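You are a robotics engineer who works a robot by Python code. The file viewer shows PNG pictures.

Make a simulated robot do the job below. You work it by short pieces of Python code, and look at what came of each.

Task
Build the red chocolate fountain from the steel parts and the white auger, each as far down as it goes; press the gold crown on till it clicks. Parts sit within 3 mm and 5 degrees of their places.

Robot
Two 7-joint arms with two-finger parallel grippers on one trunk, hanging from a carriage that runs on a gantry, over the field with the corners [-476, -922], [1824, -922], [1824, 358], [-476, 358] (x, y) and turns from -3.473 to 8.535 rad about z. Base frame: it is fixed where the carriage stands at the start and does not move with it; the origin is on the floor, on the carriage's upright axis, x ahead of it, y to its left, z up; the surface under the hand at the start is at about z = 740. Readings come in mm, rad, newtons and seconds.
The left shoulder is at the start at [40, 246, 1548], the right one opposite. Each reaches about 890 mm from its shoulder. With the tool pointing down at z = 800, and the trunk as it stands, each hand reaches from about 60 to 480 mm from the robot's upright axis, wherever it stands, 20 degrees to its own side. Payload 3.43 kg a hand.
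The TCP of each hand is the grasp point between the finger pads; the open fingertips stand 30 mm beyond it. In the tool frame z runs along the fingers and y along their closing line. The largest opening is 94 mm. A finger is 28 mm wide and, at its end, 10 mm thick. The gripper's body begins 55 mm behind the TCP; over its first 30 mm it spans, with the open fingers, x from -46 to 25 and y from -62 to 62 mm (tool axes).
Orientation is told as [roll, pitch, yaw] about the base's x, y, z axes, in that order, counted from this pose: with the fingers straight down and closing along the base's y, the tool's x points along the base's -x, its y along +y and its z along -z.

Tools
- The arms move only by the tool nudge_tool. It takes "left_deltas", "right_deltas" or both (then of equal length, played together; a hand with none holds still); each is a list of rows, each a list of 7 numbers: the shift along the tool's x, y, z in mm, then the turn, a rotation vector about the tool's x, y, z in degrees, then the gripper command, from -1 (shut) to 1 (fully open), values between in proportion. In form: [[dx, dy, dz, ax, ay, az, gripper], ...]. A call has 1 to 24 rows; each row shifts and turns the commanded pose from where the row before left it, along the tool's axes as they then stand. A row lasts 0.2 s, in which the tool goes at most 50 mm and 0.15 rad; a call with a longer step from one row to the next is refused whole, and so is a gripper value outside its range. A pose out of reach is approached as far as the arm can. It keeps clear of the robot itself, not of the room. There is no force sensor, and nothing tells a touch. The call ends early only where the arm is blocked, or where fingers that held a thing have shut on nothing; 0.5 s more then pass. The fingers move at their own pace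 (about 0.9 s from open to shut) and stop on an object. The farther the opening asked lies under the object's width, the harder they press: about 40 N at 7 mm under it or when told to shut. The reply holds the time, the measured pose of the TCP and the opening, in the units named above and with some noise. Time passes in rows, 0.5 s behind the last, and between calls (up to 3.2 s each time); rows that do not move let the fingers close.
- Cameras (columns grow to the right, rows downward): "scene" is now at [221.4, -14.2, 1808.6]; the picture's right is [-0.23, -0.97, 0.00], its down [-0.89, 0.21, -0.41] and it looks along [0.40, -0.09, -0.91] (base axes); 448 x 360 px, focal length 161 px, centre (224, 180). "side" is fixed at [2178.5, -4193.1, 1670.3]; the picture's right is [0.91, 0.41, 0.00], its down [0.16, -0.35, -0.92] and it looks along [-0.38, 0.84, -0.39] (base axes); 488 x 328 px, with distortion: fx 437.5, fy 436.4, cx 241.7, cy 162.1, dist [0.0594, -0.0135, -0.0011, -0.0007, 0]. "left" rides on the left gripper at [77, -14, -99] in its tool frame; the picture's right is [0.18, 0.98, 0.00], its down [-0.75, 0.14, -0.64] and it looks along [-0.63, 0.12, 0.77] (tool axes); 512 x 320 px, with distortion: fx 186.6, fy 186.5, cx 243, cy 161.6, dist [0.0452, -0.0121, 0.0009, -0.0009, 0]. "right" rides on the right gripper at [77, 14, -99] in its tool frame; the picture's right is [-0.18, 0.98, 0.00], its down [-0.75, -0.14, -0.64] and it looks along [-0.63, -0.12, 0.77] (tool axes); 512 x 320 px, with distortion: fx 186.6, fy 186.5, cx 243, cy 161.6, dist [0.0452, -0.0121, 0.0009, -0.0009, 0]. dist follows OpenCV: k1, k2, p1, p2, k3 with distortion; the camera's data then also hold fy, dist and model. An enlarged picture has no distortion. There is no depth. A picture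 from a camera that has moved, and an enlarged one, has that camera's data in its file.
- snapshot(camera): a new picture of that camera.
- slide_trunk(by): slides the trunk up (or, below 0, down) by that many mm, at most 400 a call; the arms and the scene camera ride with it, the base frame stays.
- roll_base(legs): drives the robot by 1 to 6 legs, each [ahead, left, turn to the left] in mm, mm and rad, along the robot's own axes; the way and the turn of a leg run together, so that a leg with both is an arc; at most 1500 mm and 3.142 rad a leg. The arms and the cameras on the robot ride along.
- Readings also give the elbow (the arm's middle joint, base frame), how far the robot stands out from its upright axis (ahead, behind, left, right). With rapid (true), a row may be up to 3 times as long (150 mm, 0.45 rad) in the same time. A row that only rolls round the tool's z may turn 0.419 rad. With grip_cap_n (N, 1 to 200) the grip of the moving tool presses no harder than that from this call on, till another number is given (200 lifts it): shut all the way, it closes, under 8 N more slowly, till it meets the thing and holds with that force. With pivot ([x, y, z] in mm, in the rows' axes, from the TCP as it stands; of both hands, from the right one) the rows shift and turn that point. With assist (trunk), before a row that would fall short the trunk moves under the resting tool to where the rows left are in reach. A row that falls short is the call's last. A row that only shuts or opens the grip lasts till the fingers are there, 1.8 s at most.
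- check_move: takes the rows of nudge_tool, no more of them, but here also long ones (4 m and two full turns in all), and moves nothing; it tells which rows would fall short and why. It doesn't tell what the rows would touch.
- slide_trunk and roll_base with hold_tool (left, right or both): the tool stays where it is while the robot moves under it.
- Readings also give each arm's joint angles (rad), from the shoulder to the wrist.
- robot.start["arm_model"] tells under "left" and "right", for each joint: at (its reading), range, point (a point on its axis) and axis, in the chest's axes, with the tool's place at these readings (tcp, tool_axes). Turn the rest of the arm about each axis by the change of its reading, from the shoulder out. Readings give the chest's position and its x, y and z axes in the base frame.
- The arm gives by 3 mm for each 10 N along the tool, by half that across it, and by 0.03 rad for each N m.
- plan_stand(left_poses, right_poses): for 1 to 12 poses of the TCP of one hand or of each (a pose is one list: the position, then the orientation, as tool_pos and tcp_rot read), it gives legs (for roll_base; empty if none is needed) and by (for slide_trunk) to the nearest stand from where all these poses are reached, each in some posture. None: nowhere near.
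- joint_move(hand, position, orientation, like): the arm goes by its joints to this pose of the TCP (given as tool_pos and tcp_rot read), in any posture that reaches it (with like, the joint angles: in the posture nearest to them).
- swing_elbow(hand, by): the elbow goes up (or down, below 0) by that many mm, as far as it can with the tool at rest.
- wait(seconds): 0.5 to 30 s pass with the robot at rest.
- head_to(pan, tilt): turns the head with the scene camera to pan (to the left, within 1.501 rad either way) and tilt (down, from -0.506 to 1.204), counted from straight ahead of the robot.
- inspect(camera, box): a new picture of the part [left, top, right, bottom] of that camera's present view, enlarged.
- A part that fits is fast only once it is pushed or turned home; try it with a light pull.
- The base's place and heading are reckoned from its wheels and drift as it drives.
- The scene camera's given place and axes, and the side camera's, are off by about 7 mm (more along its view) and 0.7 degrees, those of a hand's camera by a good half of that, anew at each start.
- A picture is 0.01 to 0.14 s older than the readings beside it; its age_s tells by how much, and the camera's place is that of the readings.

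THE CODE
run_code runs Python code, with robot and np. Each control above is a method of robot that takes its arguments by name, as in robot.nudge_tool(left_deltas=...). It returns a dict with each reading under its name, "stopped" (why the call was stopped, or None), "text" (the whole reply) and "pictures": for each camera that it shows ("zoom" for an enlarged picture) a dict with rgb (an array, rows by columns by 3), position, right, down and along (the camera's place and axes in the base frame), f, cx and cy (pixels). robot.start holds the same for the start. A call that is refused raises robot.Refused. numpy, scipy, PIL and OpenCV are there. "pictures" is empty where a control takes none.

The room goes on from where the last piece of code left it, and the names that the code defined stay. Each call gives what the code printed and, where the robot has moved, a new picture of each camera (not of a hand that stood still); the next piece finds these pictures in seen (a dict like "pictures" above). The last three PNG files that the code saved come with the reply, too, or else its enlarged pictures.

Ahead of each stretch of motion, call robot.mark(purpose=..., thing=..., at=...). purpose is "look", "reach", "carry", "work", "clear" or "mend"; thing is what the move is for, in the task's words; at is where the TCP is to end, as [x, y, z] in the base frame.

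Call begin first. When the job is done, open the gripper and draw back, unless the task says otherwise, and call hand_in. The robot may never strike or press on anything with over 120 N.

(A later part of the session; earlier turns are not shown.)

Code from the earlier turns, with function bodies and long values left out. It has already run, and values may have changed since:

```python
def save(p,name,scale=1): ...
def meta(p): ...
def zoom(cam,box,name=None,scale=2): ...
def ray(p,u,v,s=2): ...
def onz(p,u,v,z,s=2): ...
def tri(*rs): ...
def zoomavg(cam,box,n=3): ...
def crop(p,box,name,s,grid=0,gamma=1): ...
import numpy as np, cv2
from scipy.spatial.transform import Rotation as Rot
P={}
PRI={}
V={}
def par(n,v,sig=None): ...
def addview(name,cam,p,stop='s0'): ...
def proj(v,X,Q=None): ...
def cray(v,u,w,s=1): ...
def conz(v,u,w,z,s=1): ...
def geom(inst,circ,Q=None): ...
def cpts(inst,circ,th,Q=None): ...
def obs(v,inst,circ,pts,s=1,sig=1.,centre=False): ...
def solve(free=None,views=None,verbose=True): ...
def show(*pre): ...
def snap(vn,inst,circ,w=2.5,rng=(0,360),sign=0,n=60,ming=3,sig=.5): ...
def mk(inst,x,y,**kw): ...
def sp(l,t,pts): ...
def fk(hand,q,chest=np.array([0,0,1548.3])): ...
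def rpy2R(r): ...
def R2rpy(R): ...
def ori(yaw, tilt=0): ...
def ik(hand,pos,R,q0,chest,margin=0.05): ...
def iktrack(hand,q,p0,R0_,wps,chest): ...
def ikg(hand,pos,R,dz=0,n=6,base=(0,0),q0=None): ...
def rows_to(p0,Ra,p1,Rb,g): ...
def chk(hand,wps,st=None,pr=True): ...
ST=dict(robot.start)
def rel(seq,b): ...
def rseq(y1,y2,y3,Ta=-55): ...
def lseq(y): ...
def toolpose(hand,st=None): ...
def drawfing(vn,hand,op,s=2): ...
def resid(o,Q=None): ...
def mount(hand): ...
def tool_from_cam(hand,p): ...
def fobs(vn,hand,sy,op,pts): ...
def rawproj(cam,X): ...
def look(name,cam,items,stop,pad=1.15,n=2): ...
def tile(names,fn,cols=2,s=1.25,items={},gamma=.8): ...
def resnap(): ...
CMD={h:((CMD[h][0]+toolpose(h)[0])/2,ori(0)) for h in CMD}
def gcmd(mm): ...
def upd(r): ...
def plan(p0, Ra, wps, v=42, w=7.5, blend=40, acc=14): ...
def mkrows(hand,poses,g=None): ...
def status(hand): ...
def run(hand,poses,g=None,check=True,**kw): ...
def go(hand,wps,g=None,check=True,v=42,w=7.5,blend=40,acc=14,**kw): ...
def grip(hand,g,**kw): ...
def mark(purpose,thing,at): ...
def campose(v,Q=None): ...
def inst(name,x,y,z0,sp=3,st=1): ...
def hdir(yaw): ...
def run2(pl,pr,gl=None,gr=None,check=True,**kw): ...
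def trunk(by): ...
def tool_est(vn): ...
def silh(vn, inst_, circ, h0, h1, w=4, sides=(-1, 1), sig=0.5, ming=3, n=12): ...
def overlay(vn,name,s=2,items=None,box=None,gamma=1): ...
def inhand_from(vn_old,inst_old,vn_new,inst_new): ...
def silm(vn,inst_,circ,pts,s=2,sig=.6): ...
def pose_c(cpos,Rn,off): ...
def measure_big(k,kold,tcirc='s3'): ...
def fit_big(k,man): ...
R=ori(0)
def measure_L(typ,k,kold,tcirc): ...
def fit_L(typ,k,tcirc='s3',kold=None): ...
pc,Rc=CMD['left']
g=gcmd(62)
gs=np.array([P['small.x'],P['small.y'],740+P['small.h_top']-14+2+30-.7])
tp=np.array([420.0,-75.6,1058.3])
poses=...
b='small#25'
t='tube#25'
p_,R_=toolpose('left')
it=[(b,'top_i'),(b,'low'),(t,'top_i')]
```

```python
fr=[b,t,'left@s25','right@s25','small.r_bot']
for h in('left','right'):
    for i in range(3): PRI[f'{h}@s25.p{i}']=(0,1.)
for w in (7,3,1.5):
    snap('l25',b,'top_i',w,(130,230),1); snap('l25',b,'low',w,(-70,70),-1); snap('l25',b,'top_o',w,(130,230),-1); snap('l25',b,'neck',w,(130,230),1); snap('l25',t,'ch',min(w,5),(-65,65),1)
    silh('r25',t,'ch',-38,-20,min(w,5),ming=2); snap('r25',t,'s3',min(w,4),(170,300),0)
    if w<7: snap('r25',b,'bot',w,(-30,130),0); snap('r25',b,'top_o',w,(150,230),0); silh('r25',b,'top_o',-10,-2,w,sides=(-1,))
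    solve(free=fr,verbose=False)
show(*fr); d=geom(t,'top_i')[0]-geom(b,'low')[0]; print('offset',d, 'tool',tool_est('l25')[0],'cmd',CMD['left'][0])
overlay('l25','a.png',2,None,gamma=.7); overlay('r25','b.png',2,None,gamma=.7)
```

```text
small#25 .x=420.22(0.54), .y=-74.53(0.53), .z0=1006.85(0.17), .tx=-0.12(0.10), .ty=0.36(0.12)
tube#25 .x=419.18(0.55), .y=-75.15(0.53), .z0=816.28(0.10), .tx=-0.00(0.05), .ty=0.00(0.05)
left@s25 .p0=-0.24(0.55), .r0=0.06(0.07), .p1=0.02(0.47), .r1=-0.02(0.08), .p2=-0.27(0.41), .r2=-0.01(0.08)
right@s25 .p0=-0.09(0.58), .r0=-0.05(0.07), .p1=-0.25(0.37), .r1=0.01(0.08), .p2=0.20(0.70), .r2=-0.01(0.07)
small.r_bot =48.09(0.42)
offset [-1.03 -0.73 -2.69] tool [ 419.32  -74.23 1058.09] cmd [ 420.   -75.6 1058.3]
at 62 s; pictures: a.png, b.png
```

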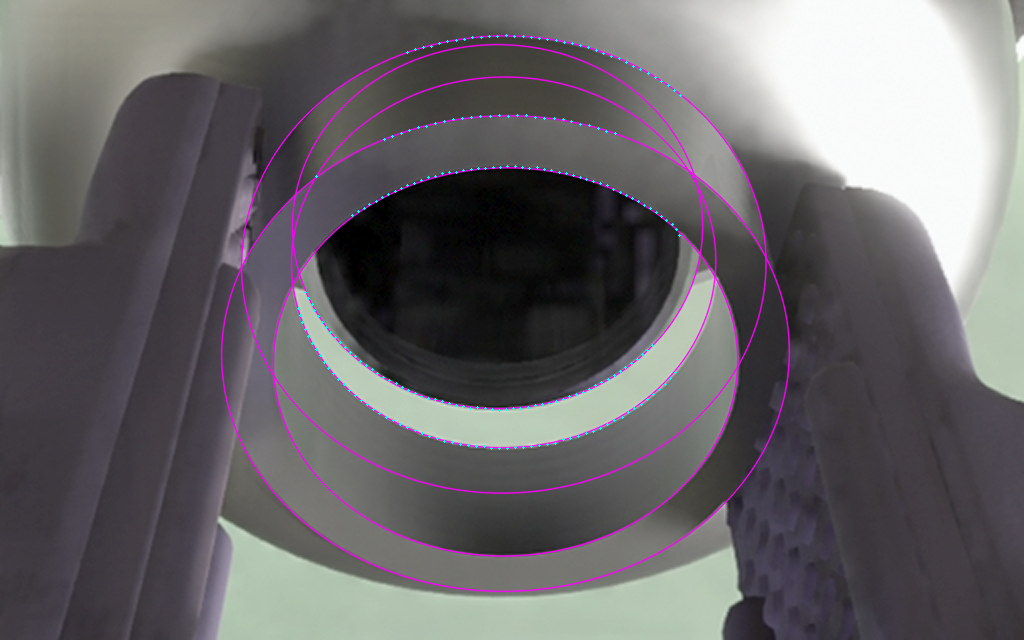

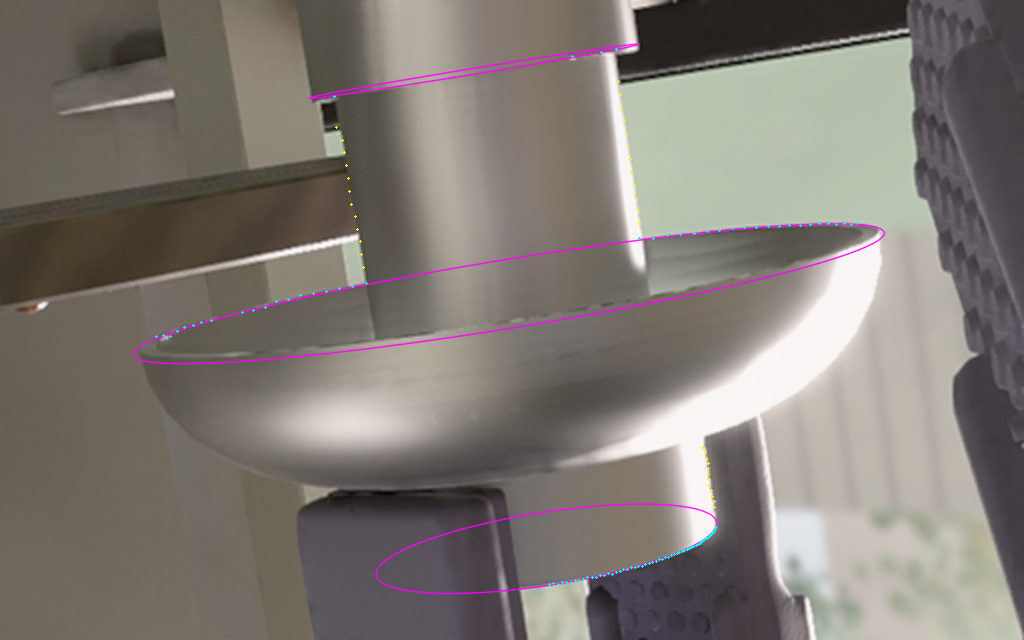

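```python
pc,Rc=CMD['left']; z0=(ST['left_tool_pos'][2]+tool_from_cam('left',V['l25'])[0][2])/2
r=run('left',[(pc+d_,Rc) for d_ in ([-1,-.7,-1],[-1.2,-.8,-2.2],[-1.2,-.8,-3.6],[-1.2,-.8,-5.5],[-1.2,-.8,-8.5])])
lz=zoom('left',[190,85,300,185]); z1=(ST['left_tool_pos'][2]+tool_from_cam('left',lz)[0][2])/2; print('went down',z0-z1)
save(lz,'a.png',1.5)
if z0-z1>7:
    pc,Rc=CMD['left']
    r=run('left',[(pc+[0,0,-d_],Rc) for d_ in (3,8,15,23,30,35,37.5,39)])
    inst('small#26',419.2,-75.1,979-18.4,2,2)
    look('r26','right',[('mid#22','bot'),('tube#21','ch'),('tube#21','s2')],'s26',pad=1.2); look('d26','side',[('base','rim'),('tube#6','ch')],'s26',n=4)
    it=[('small#26','bot'),('small#26','top_o'),('mid#22','bot'),('tube#21','ch')]
    overlay('r26','b.png',2,it,gamma=.7); overlay('d26','c.png',5,it+[('big#18','bot')],box=(150,70,340,250))
```

```text
left t 63.2 pos [ 419.8  -75.4 1049.9] err [1.  1.  0.1] roterr deg [-0.   -0.06 -0.06] open 42.9 q [0.168, -0.124, -0.585, 1.496, -0.068, -1.703, 0.663] elbow [122.5, 133.6, 1224.5] chest [-0.0, -55.1, 1549.7]
went down 9.130005197517903
left t 65.0 pos [ 418.1  -74.9 1013.6] err [-0.7  1.5  2.8] roterr deg [ 0.    0.06 -0.06] open 42.9 q [0.171, -0.12, -0.59, 1.393, -0.063, -1.604, 0.661] elbow [124.4, 131.5, 1221.4] chest [0.1, -55.0, 1549.8]
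at 65 s; pictures: scene, left, side, a.png, b.png, c.png
```

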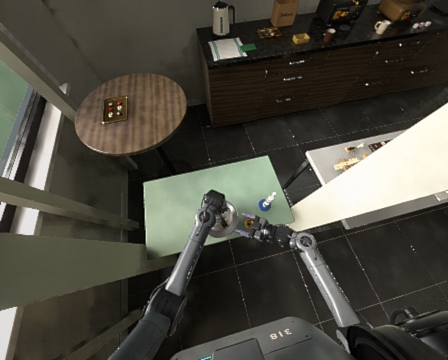

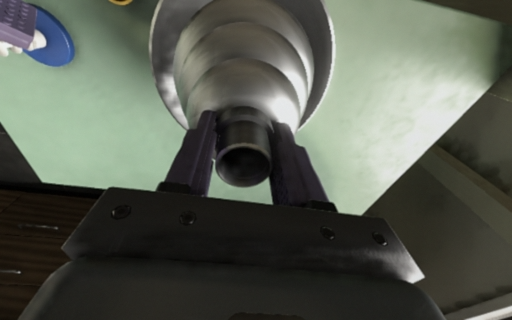

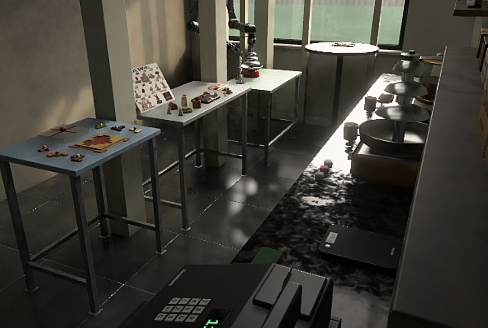

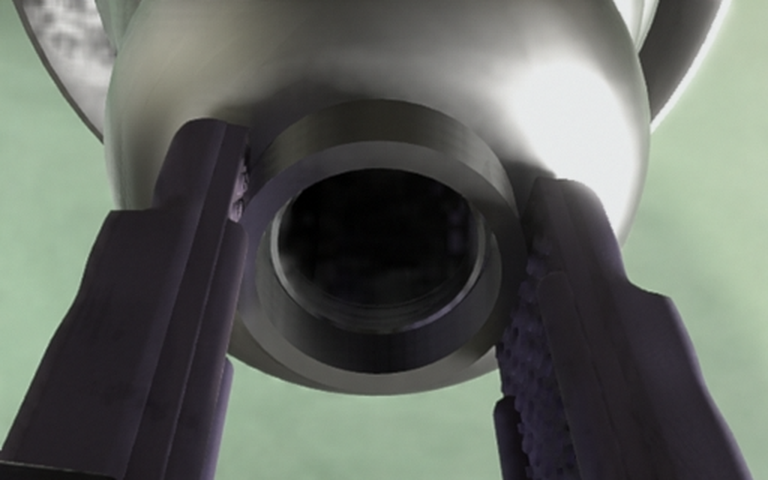

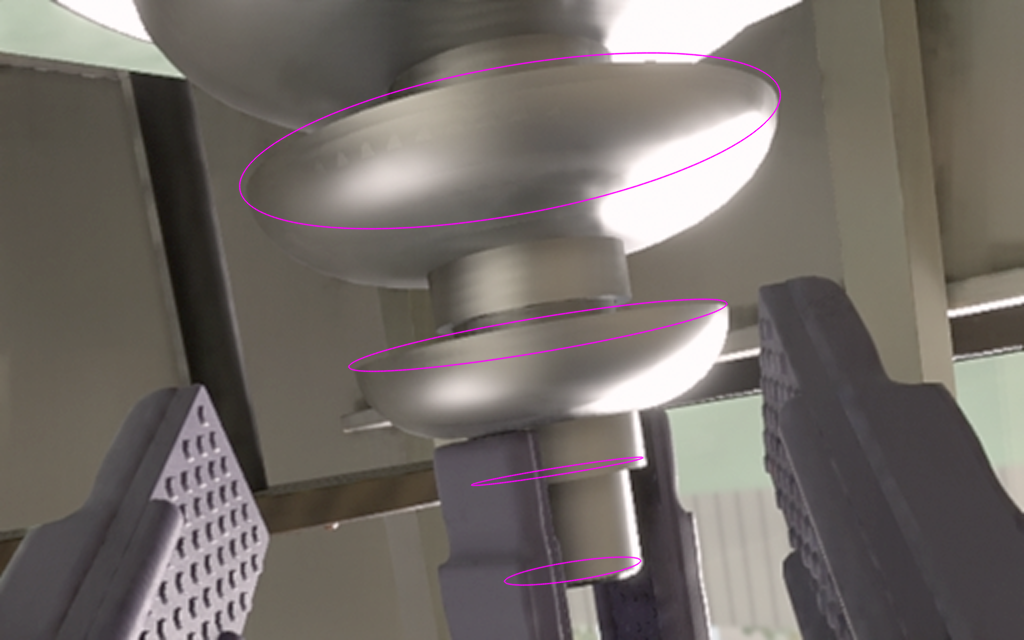

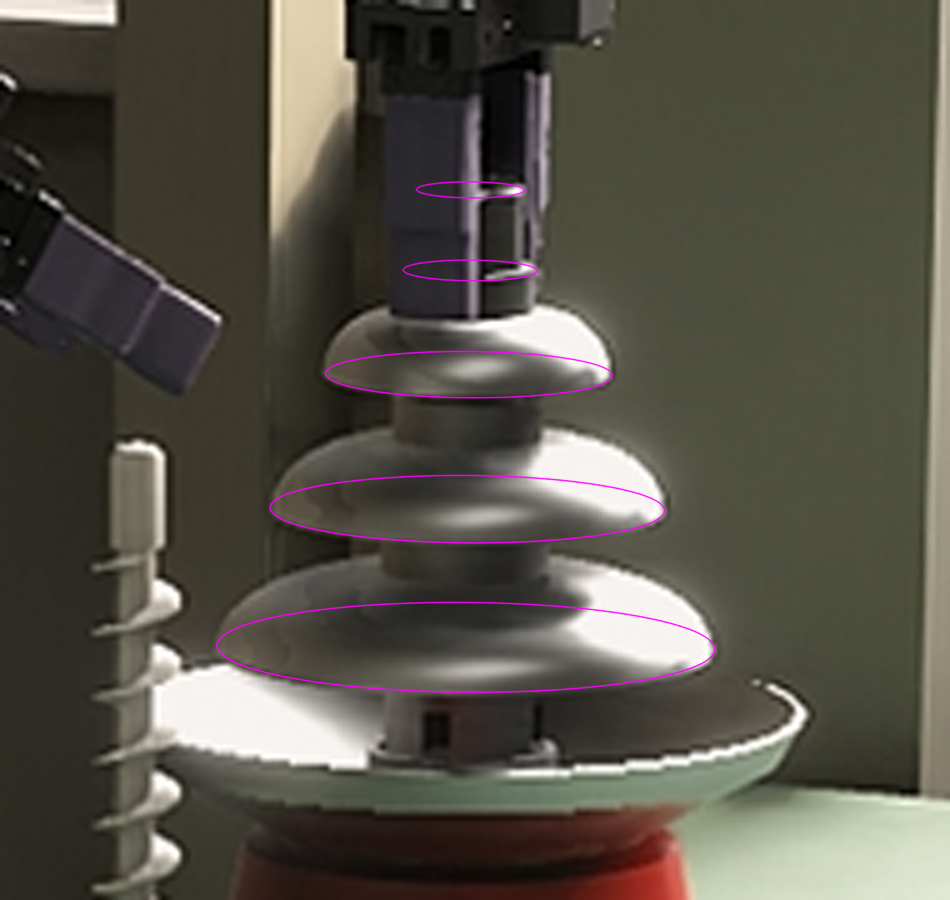

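```python
pc,Rc=CMD['left']
pk=np.array([419.2,-75.1,968])-155*hdir(-58); Rk=ori(-58,-70)
wps=[([419,-75.3,1066],R),([385,10,1066],ori(-25,-25)),(pk,Rk)]
poses=[(pc+[0,0,1],Rc),(pc+[0,0,1.5],Rc)]+plan(pc+[0,0,1.5],Rc,wps,blend=[10,50],acc=10,w=8.2)
print(len(poses))
# clearance of finger corners and camera from the tower
def tower_clear(X):
    rr=np.linalg.norm(X[:,:2]-[419.2,-75.1],axis=1); z=X[:,2]; out=[]
    for r0,z1 in ((18,1023),(23,996),(48,981),(67,940),(85,897),(116,850)): out.append(np.hypot(np.maximum(rr-r0,0),np.maximum(z-z1,0)))
    return np.min(out)
def hand_pts(op,hand):
    s=-1 if hand=='left' else 1
    return np.array([[x,sy*y,z] for x in(-14,0,14) for sy in(-1,1) for y in(op/2,op/2+12) for z in(30,10,-10,-40)]+[[x,y,-55] for x in(-46,0,25) for y in(-62,0,62)]+[[77+a,s*14+b_,-99+c_] for a in(-8,25) for b_ in(-14,14) for c_ in(-25,8)])
g=[gcmd(62)]*5+[1.]*(len(poses)-5)
print([round(tower_clear(hand_pts(62 if i<6 else 94,'left')@R_.T+p_)) for i,(p_,R_) in enumerate(poses)], [p_.round().tolist() for p_,_ in poses[:9]])
print(robot.check_move(left_deltas=mkrows('left',poses,g))['text'])
```

```text
19
[1, 1, 7, 12, 15, 13, 15, 17, 22, 30, 39, 45, 45, 49, 58, 63, 67, 69, 71] [[419.0, -76.0, 1012.0], [419.0, -76.0, 1012.0], [419.0, -76.0, 1019.0], [419.0, -76.0, 1035.0], [419.0, -75.0, 1060.0], [413.0, -61.0, 1066.0], [406.0, -42.0, 1066.0], [398.0, -24.0, 1066.0], [391.0, -5.0, 1065.0]]
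every row is in reach
at 65 s; pictures: scene, side
```

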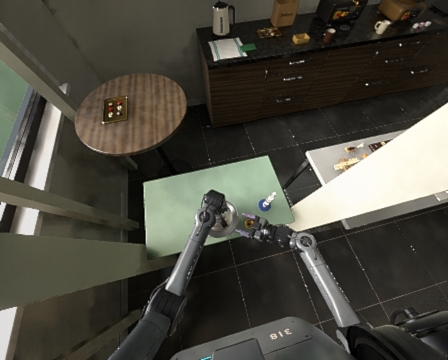

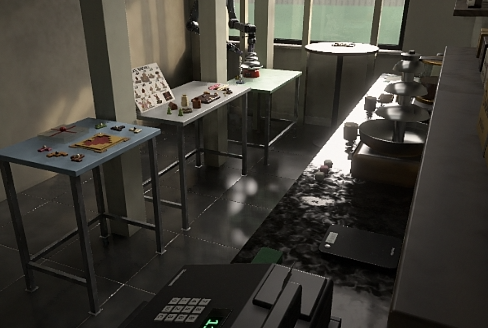

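```python
wps=[([419,-75.3,1078],R),([385,10,1075],ori(-25,-25)),(pk,Rk)]
poses=[(pc,Rc)]+plan(pc,Rc,wps,blend=[14,50],acc=10,w=8.2)
mark('clear','small steel tier',pk)
r=run('left',poses,g=[gcmd(62)]*3+[1.]*(len(poses)-3))
Ta=-57; y2=0; GT=np.array([0,0,17.]); Ra=ori(y2,Ta)
ga=np.array([P['auger.x'],P['auger.y'],740+P['auger.h_top']-8])-Ra@GT; print(ga)
mark('reach','white auger',ga)
r=go('right',[(ga-75*hdir(y2)+[0,15,0],ori(3,Ta)),(ga-35*hdir(y2),Ra)],g=gcmd(44),blend=25,acc=11)
par('auger.h_st',245,1.5); par('auger.r_st',8,1); par('auger.h_sb',213,3); par('auger.r_sb',8,1); par('auger.h_hub',30,3); par('auger.r_hub',12.5,1); par('auger.h_foot',10.7,.5); par('auger.r_foot',12.5,1)
look('r27','right',[('auger','st'),('auger','sb')],'s27',pad=2); look('r27w','right',[('auger','st'),('auger','blue')],'s27',pad=1.1)
look('l27','left',[('mid#22','bot'),('tube#21','ch'),[419,-75,1070]],'s27'); look('s27','scene',[('auger','st'),('auger','blue'),('crown','top_o')],'s27')
tile(['r27','r27w','l27','s27'],'a.png',items={'r27':[('auger','st'),('auger','sb')],'l27':[('small#26','top_o'),('mid#22','top_o'),('tube#21','ch')]})
```

```text
left t 69.3 pos [336.9  56.8 969.1] err [-0.16  0.45  1.1 ] roterr deg [0.12 0.21 0.09] open 93.7 q [-0.239, 0.529, -0.499, 1.491, -0.464, 0.288, 0.063] elbow [-5.9, 348.4, 1249.8] chest [-0.0, -55.0, 1549.4]
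[ 429.27 -394.88  988.1 ]
right t 72.2 pos [ 396.  -396.3  988.4] err [ 1.73 -1.42  0.3 ] roterr deg [-0.13  0.05  0.09] open 44.2 q [-0.442, -0.058, 0.37, 1.705, -0.372, -0.264, -0.012] elbow [-77.4, -291.7, 1227.7] chest [-0.0, -55.1, 1549.3]
at 72 s; pictures: scene, right, left, side, a.png
```

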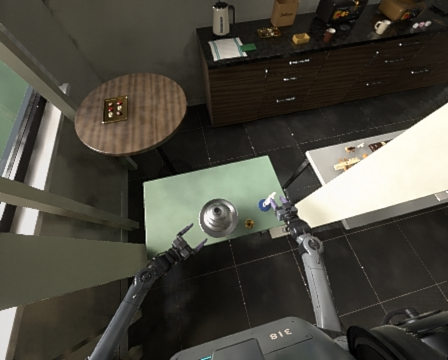

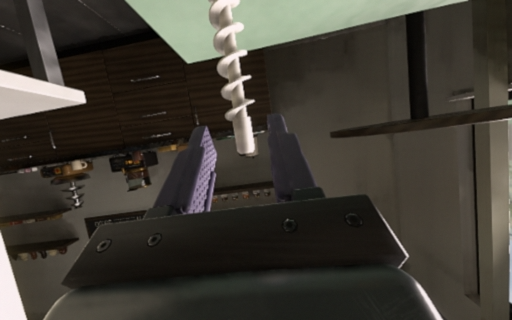

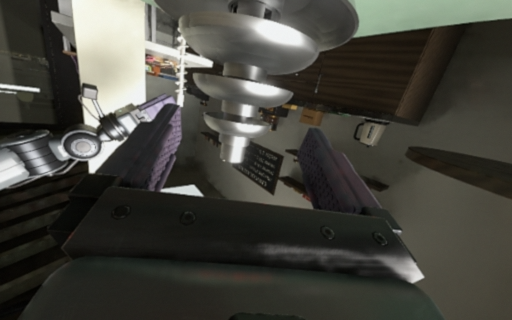

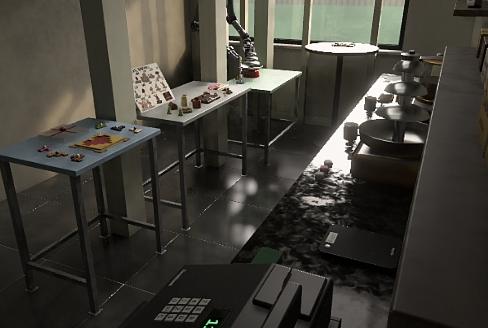

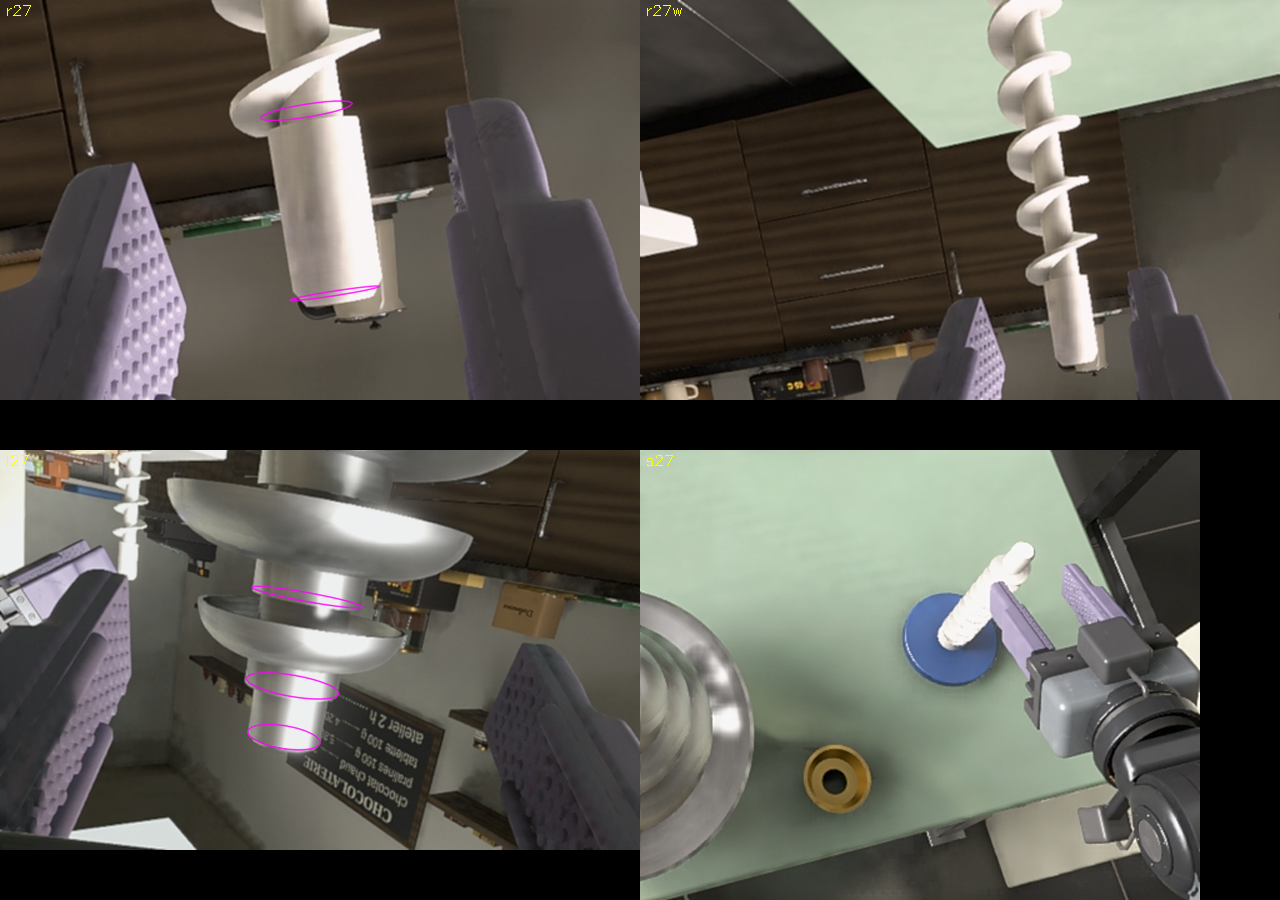

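```python
r=go('right',[(ga+[-.8,1.2,0],Ra)],g=gcmd(30),v=16,acc=8)
r=grip('right',-1)
assert 13<ST['right_opening']<18.5
look('r28','right',[('auger','st'),('auger','sb')],'s28',pad=2); look('r28w','right',[('auger','st'),('auger','blue')],'s28',pad=1.1); G28=(CMD['right'][0].copy(),dict(ST))
pc,Rc=CMD['right']
mark('carry','white auger',pc+[0,0,90])
r=run('right',[(pc+[0,0,d_],Rc) for d_ in (3,9,18,34,58,80,90)])
look('s29','scene',[('auger','blue')],'s29',n=6); look('d29','side',[('auger','blue'),('auger','top'),('base','rim')],'s29',n=4); look('l29','left',[('auger','blue')],'s29',n=4)
c=proj(V['s29'],geom('auger','blue')[0])[0].astype(int); crop(V['s29'],(c[0]-50,c[1]-50,c[0]+50,c[1]+50),'a.png',8,10,.7)
tile(['r28','r28w','d29','l29'],'b.png')
```

```text
right t 73.2 pos [ 429.7 -395.6  988.7] err [ 1.23 -1.92  0.6 ] roterr deg [-0.13  0.05  0.09] open 30.1 q [-0.356, -0.042, 0.349, 1.649, -0.347, -0.298, -0.019] elbow [-49.4, -298.4, 1219.4] chest [-0.0, -55.1, 1549.3]
right t 74.0 pos [ 429.7 -395.6  988.7] err [ 1.23 -1.92  0.6 ] roterr deg [-0.13  0.05  0.09] open 14.5 q [-0.356, -0.042, 0.349, 1.649, -0.347, -0.298, -0.019] elbow [-49.4, -298.4, 1219.4] chest [-0.0, -55.1, 1549.3]
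right t 75.8 pos [ 429.2 -395.  1078.3] err [ 0.73 -1.32  0.2 ] roterr deg [-0.06  0.16  0.19] open 14.4 q [-0.419, -0.044, 0.365, 1.953, -0.408, -0.517, 0.103] elbow [-75.1, -299.4, 1223.8] chest [-0.0, -55.1, 1549.3]
at 76 s; pictures: scene, right, side, a.png, b.png
```

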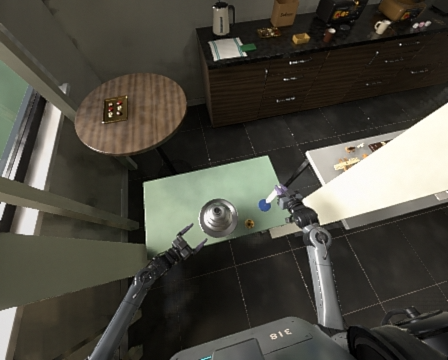

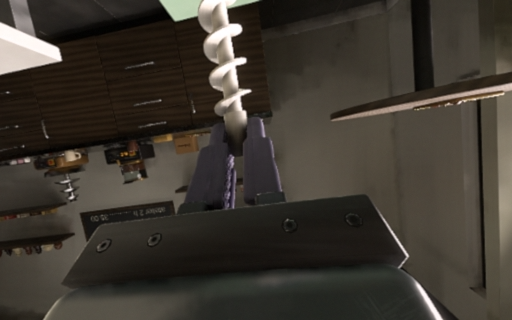

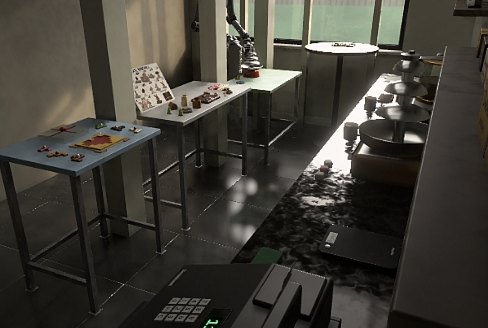

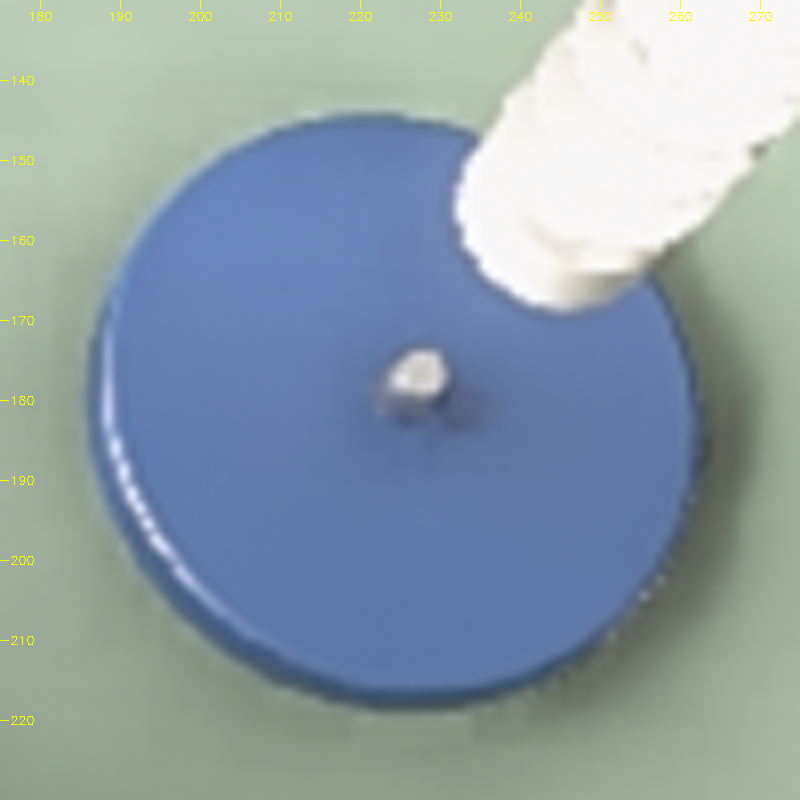

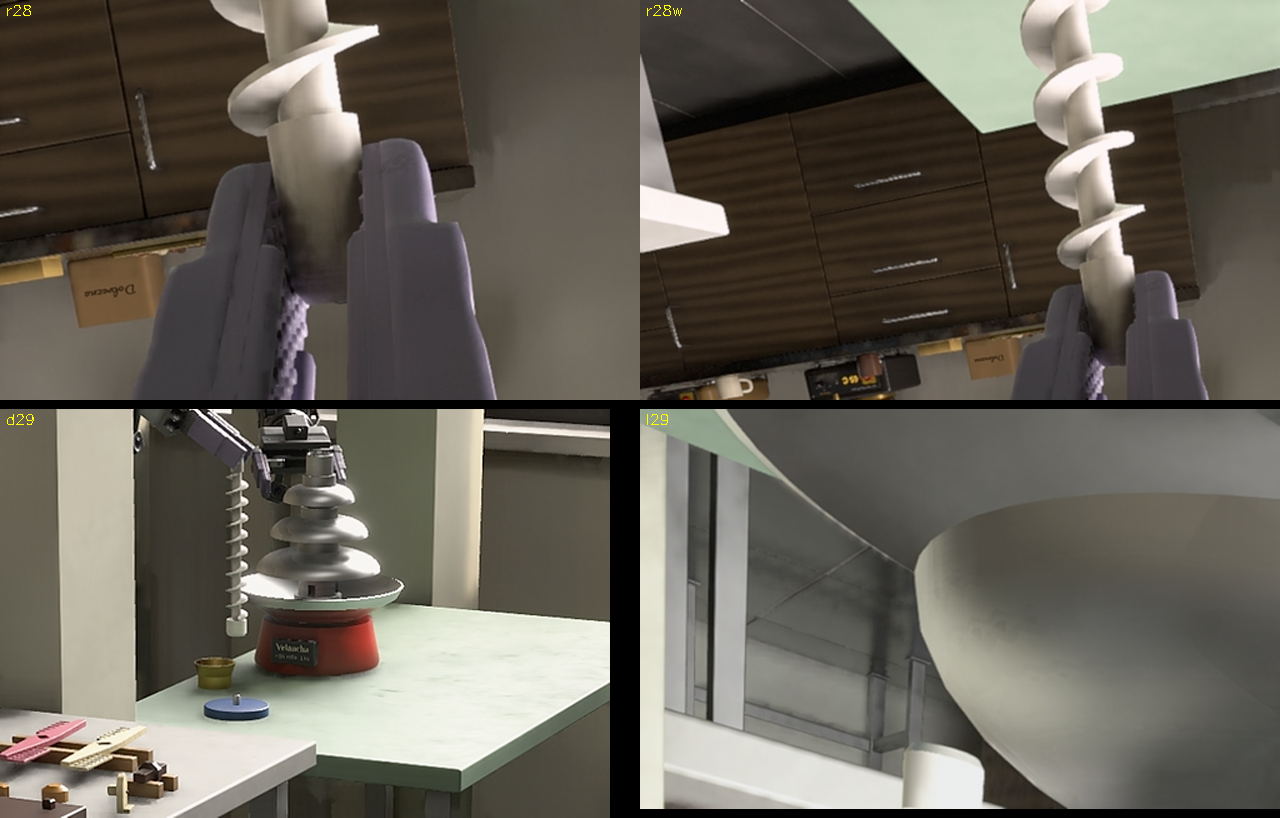

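```python
AX=np.array([419.2,-75.1])
def apose(zfoot,yaw,xy=AX,tilt=None):
    Rr=ori(yaw,Ta if tilt is None else tilt); return (np.array([xy[0],xy[1],zfoot+228.3])-Rr@GT,Rr)
for y in (0,15,30,45,60,75,90,105):
    print(y,chk('right',[apose(1048,y*.6,[425,-200]),apose(1048,y),apose(816,y)],pr=False))
for y in (0,15,75,90):
    print('45 then',y,chk('right',[apose(1048,27,[425,-200]),apose(1048,45),apose(1000,45),apose(840,y),apose(816,y)],pr=False))
```

```text
0 right hand would fall short: row 2 (row 2: the arm would meet the robot's body; short by 53.0 mm and 0.0 rad; another posture of the arm reaches the last pose)
15 every row is in reach
30 right hand would fall short: row 1 (row 1: the arm would meet the robot's body; short by 4.0 mm and 0.0 rad; another posture of the arm reaches the last pose)
45 every row is in reach
60 every row is in reach
75 every row is in reach
90 every row is in reach
105 every row is in reach
45 then 0 every row is in reach
45 then 15 every row is in reach
45 then 75 every row is in reach
45 then 90 every row is in reach
at 76 s; pictures: scene, side
```

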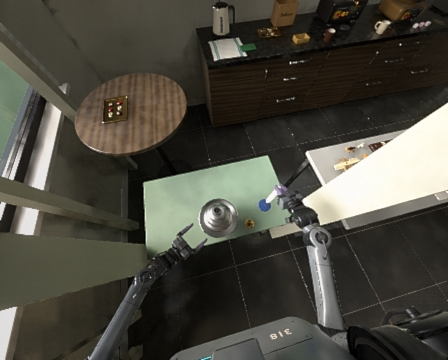

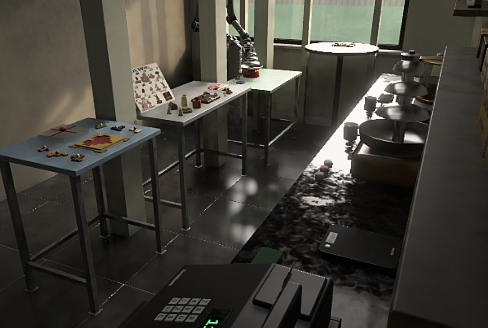

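```python
mark('carry','white auger',apose(816,55)[0])
r=go('right',[apose(1050,36,[432,-205]),apose(1046,55)],blend=50,v=38,acc=10)
inst('auger#30',419.2,-75.1,1046-10.7,5,2)
look('l30','left',[('auger#30','foot'),('tube#21','ch'),('auger#30','hub')],'s30',n=6); look('s30','scene',[('base','rim'),('auger#30','top')],'s30',n=3); look('d30','side',[('tube#21','s3'),('auger#30','top')],'s30',n=4)
it=[('auger#30','foot'),('tube#21','ch')]
overlay('l30','a.png',2.5,None,gamma=.8); overlay('s30','b.png',2.2,it); overlay('d30','c.png',4,it+[('auger#30','sb')],box=(150,50,340,280))
```

```text
right t 79.2 pos [ 412.  -88. 1283.] err [ 0.98 -1.22 -0.56] roterr deg [-0.02 -0.14  0.04] open 14.6 q [0.152, 0.374, -0.283, 2.29, -1.227, -0.702, 1.061] elbow [119.3, -417.5, 1238.0] chest [-0.0, -55.1, 1549.7]
at 79 s; pictures: scene, right, side, a.png, b.png, c.png
```

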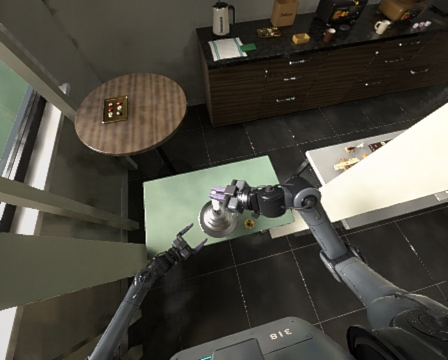

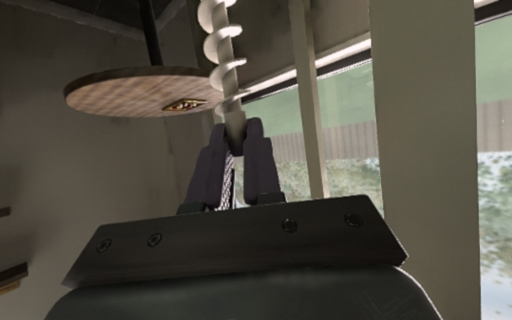

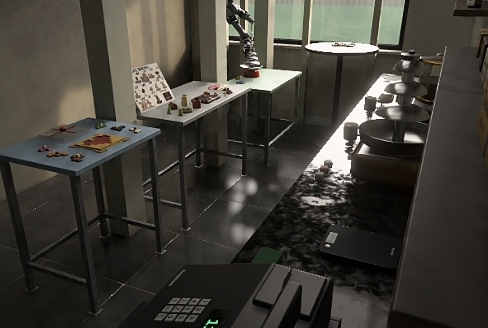

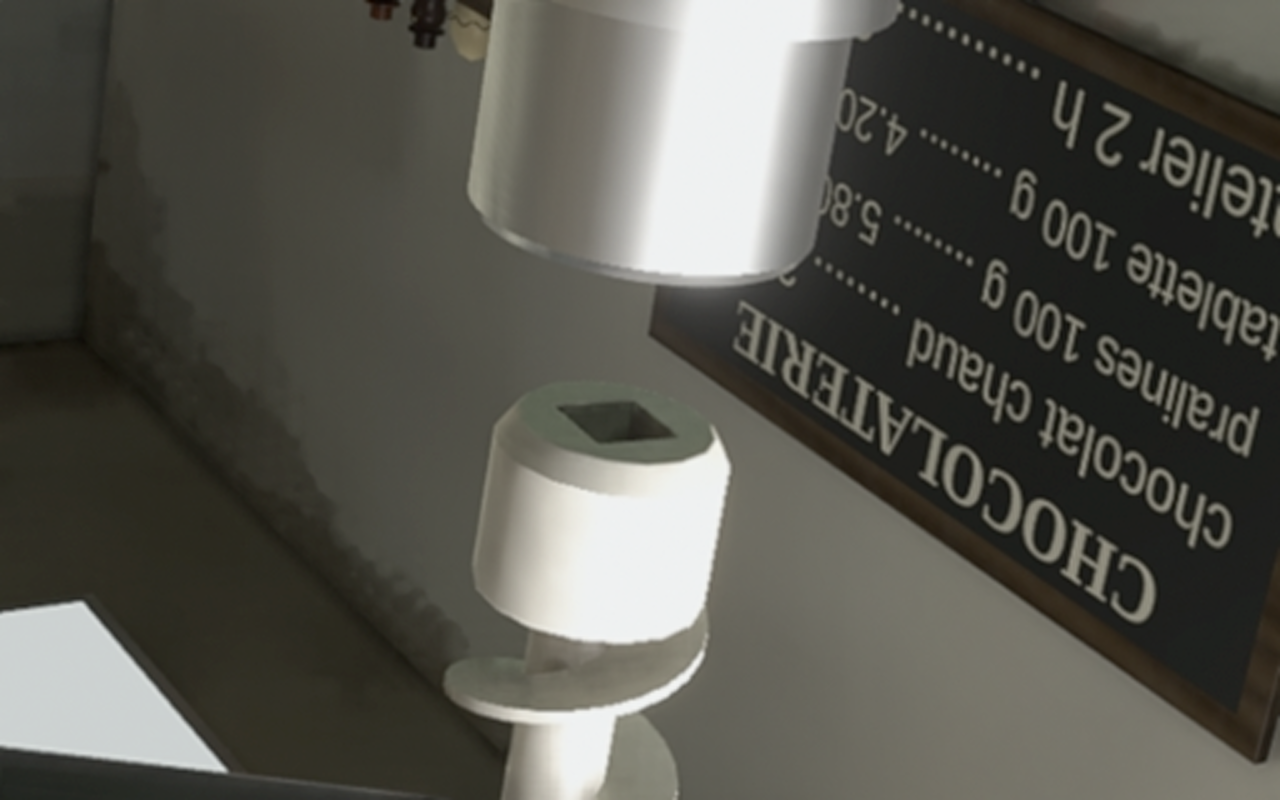

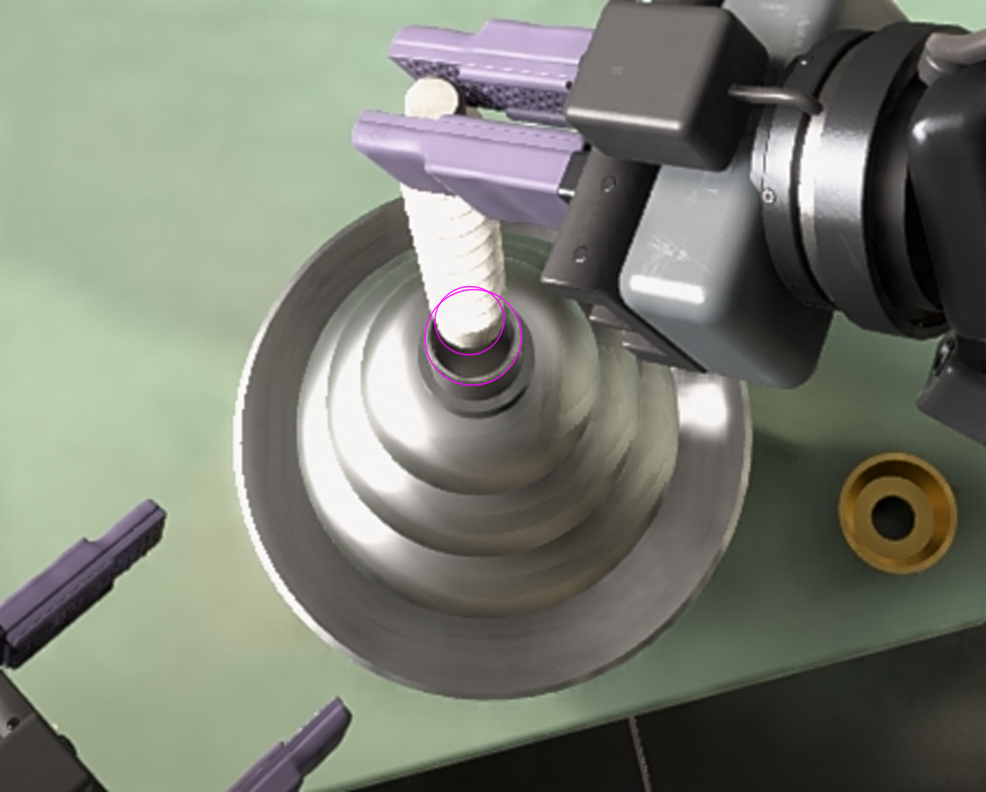

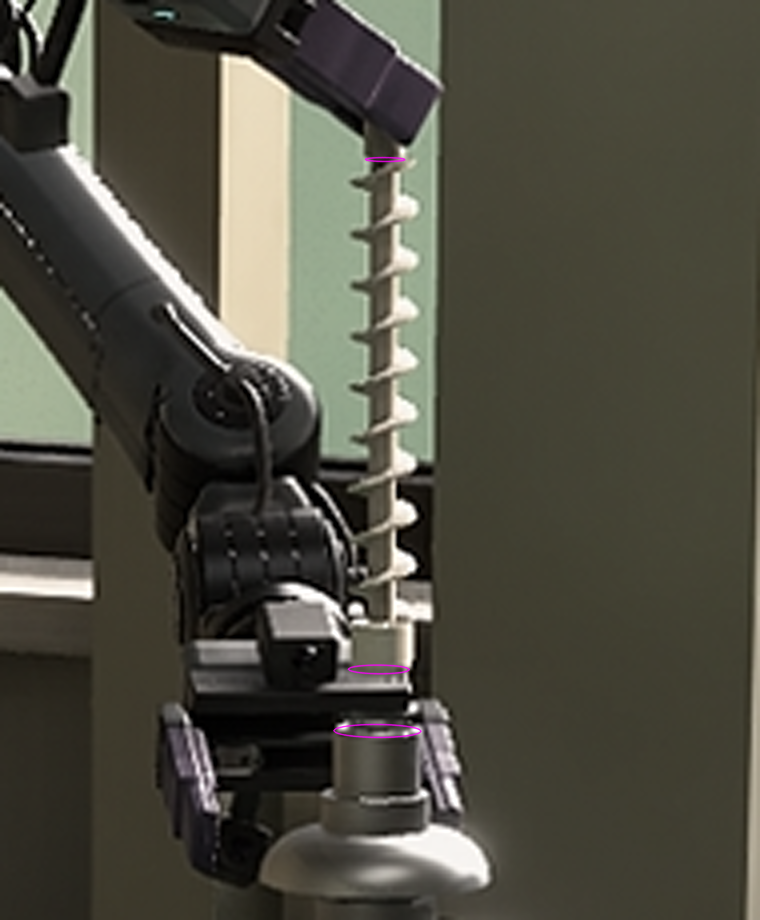

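```python
b='auger#30'; t='tube#30'
inst(t,419.2,-75.1,P['tube#6.z0'],.5,.05); PRI[t+'.z0']=(P['tube#6.z0'],.1)
for i in range(3): par(f'side@s30.p{i}',0,.5); par(f'side@s30.r{i}',0,.0001); PRI[f'left@s30.p{i}']=(0,1.)
par('auger.r_foot',11,.5)
obs('l30',b,'foot',[(516,413),(530,392),(600,380),(680,400),(713,435),(700,454),(640,464),(560,449)],2.5)
silm('l30',b,'hub',[(492,440),(475,555),(729,480),(708,590)],2.5); obs('l30',b,'hub',[(490,603),(530,628),(590,641),(650,640),(690,625)],2.5)
silm('l30',t,'ch',[(488,20),(469,180),(849,60),(817,230)],2.5)
obs('s30',b,'top',[(432,100)],2.2,1.5,centre=True)
fr=[b,t,'left@s30','scene@s30','side@s30','auger.r_foot','auger.r_hub','auger.h_hub']
par('auger.h_sh',100,.01); par('auger.r_sh',5.5,.3); fr.append('auger.r_sh')
solve(free=fr,verbose=False)
for w in (2,1.2):
    silh('l30',b,'hub',-14,-2,w); silh('l30',t,'ch',-18,-2,w); snap('l30',t,'top_o',w,(70,180),0); snap('l30',b,'foot',w,(0,360),0); snap('l30',b,'hub',w,(60,190),0)
    snap('s30',t,'top_i',1.2,(130,230),1); snap('s30','base','rim',w,(30,250)); snap('s30',b,'st',w,(0,100),0)
    silh('d30',t,'ch',-20,-4,1.2,sig=.25); silh('d30',b,'hub',-14,-3,1.2,sig=.25)
    solve(free=fr,verbose=False)
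show(*fr); print('foot',geom(b,'foot')[0],'top',geom(b,'top')[0],'tube',geom(t,'top_i')[0],'base',P['base.x'],P['base.y'])
zf=geom(b,'foot')[0][2]
sq=np.array([conz(V['l30'],u,v,zf,2.5)[:2] for u,v in ((556,405),(637,401),(679,437),(599,444))])
e=np.roll(sq,-1,0)-sq; print('socket',sq.mean(0),np.linalg.norm(e,axis=1),np.degrees(np.arctan2(e[:,1],e[:,0]))%90)
# rectified view of the underside
gx,gy=np.meshgrid(np.linspace(-14,14,700),np.linspace(14,-14,700)); X=np.c_[gx.ravel(),gy.ravel(),np.zeros(gx.size)]+geom(b,'foot')[0]
uv=proj(V['l30'],X)-.5; rect=cv2.remap(V['l30']['rgb'],uv[:,0].reshape(700,700).astype(np.float32),uv[:,1].reshape(700,700).astype(np.float32),cv2.INTER_CUBIC)
save((255*(rect/255.)**.7).astype(np.uint8),'b.png')
overlay('l30','a.png',2,None,gamma=.8); overlay('s30','c.png',4,[(b,'foot')],box=(140,10,300,200))
```

```text
auger#30 .x=422.15(0.74), .y=-77.86(1.10), .z0=1035.65(0.56), .tx=-0.94(0.23), .ty=0.12(0.26)
tube#30 .x=419.03(0.27), .y=-75.21(0.33), .z0=816.29(0.10), .tx=-0.01(0.05), .ty=-0.00(0.05)
left@s30 .p0=-0.26(0.43), .r0=-0.00(0.07), .p1=-0.15(0.38), .r1=-0.01(0.07), .p2=-0.36(0.75), .r2=-0.01(0.08)
scene@s30 .p0=0.13(0.40), .r0=-0.01(0.03), .p1=0.16(0.41), .r1=0.01(0.03), .p2=0.02(0.48), .r2=-0.00(0.04)
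side@s30 .p0=0.90(0.28), .r0=-0.00(0.00), .p1=0.02(0.50), .r1=0.00(0.00), .p2=-0.02(0.50), .r2=0.00(0.00)
auger.r_foot =10.67(0.12)
auger.r_hub =12.82(0.09)
auger.h_hub =30.40(0.14)
auger.r_sh =5.50(0.30)
foot [ 421.98  -77.84 1046.35] top [ 418.13  -77.37 1282.46] tube [ 419.01  -75.22 1022.72] base 418.9491208763035 -76.14369077188748
socket [422.16 -77.87] [ 9.78  9.55  9.79 10.13] [6.4  4.13 3.04 4.24]
at 79 s; pictures: b.png, a.png, c.png
```

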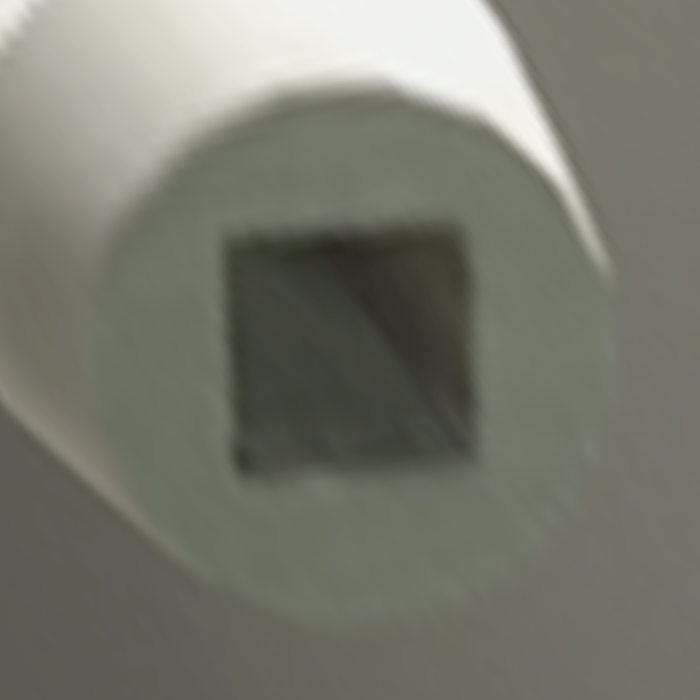

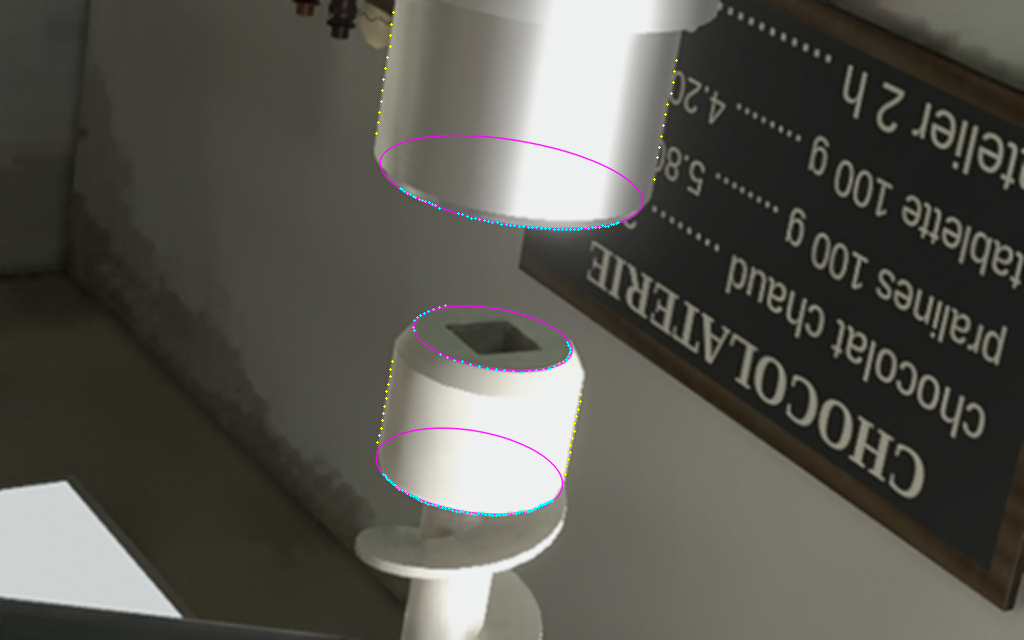

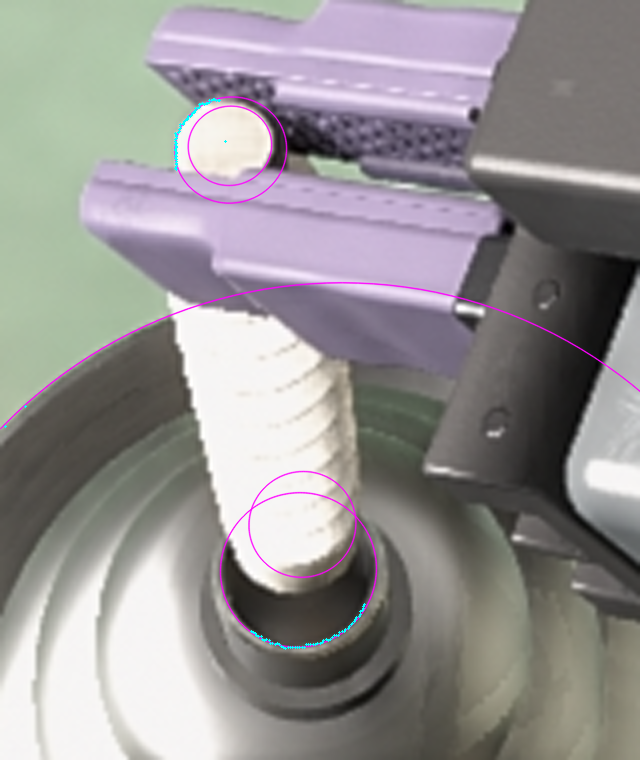

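```python
par('auger.h_hb',13.2,.5); par('auger.r_hb',12.7,.15); fr+=['auger.h_hb','auger.r_hb','right@s30','auger.r_st','auger.r_sb','auger.h_sb']
obs('s30',b,'hb',[(140+u/4,10+v/4) for u,v in((240,572),(262,587),(292,594),(320,588),(343,570))],1,.4)
look('r30','right',[(b,'st'),(b,'sh')],'s30',pad=1.1)
solve(free=fr,verbose=False)
for w in (2,1.2):
    snap('s30',b,'hb',1,(120,225),-1,sig=.25); snap('l30',b,'hb',2,(60,190),0)
    silh('r30',b,'sb',2,8,2*w); silh('r30',b,'sh',20,110,2*w,n=40); silh('d30',b,'sh',-60,105,w*.7,n=60,sig=.3)
    solve(free=fr,verbose=False)
show(*fr); print('foot',geom(b,'foot')[0],'top',geom(b,'top')[0],'tube',geom(t,'top_i')[0],'base',P['base.x'],P['base.y'])
p_,R_=tool_est('r30'); print('tool',p_,CMD['right'][0],np.degrees(Rot.from_matrix(R_@CMD['right'][1].T).as_rotvec()))
zf=geom(b,'foot')[0][2]
overlay('r30','a.png',2,None,gamma=.8); overlay('s30','c.png',4,None,box=(140,10,300,200)); overlay('d30','b.png',5,[(b,'foot')],box=(200,60,290,260))
```

```text
auger#30 .x=420.88(0.24), .y=-75.98(0.26), .z0=1034.80(0.18), .tx=-0.59(0.09), .ty=-0.26(0.10)
tube#30 .x=418.97(0.26), .y=-75.05(0.30), .z0=816.30(0.10), .tx=-0.01(0.05), .ty=0.00(0.05)
left@s30 .p0=-0.22(0.42), .r0=-0.00(0.07), .p1=-0.08(0.37), .r1=-0.00(0.07), .p2=-0.52(0.74), .r2=-0.01(0.08)
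scene@s30 .p0=0.06(0.40), .r0=-0.01(0.03), .p1=0.33(0.39), .r1=0.01(0.03), .p2=0.09(0.48), .r2=-0.00(0.04)
side@s30 .p0=0.73(0.24), .r0=-0.00(0.00), .p1=0.02(0.50), .r1=0.00(0.00), .p2=-0.01(0.50), .r2=0.00(0.00)
auger.r_foot =10.54(0.10)
auger.r_hub =12.76(0.08)
auger.h_hub =30.25(0.12)
auger.r_sh =5.37(0.10)
auger.h_hb =13.45(0.11)
auger.r_hb =12.78(0.12)
right@s30 .p0=-0.65(0.31), .r0=-0.01(0.08), .p1=0.10(0.50), .r1=-0.04(0.08), .p2=0.02(0.50), .r2=-0.04(0.07)
auger.r_st =7.87(0.40)
auger.r_sb =7.64(0.12)
auger.h_sb =213.01(3.00)
foot [ 420.77  -76.03 1045.5 ] top [ 418.33  -77.1  1281.63] tube [ 418.95  -75.05 1022.73] base 418.9491208763035 -76.14369077188748
tool [ 411.48  -87.72 1282.89] [ 411.02  -86.78 1283.56] [-0.07 -0.08 -0.02]
at 79 s; pictures: a.png, c.png, b.png
```

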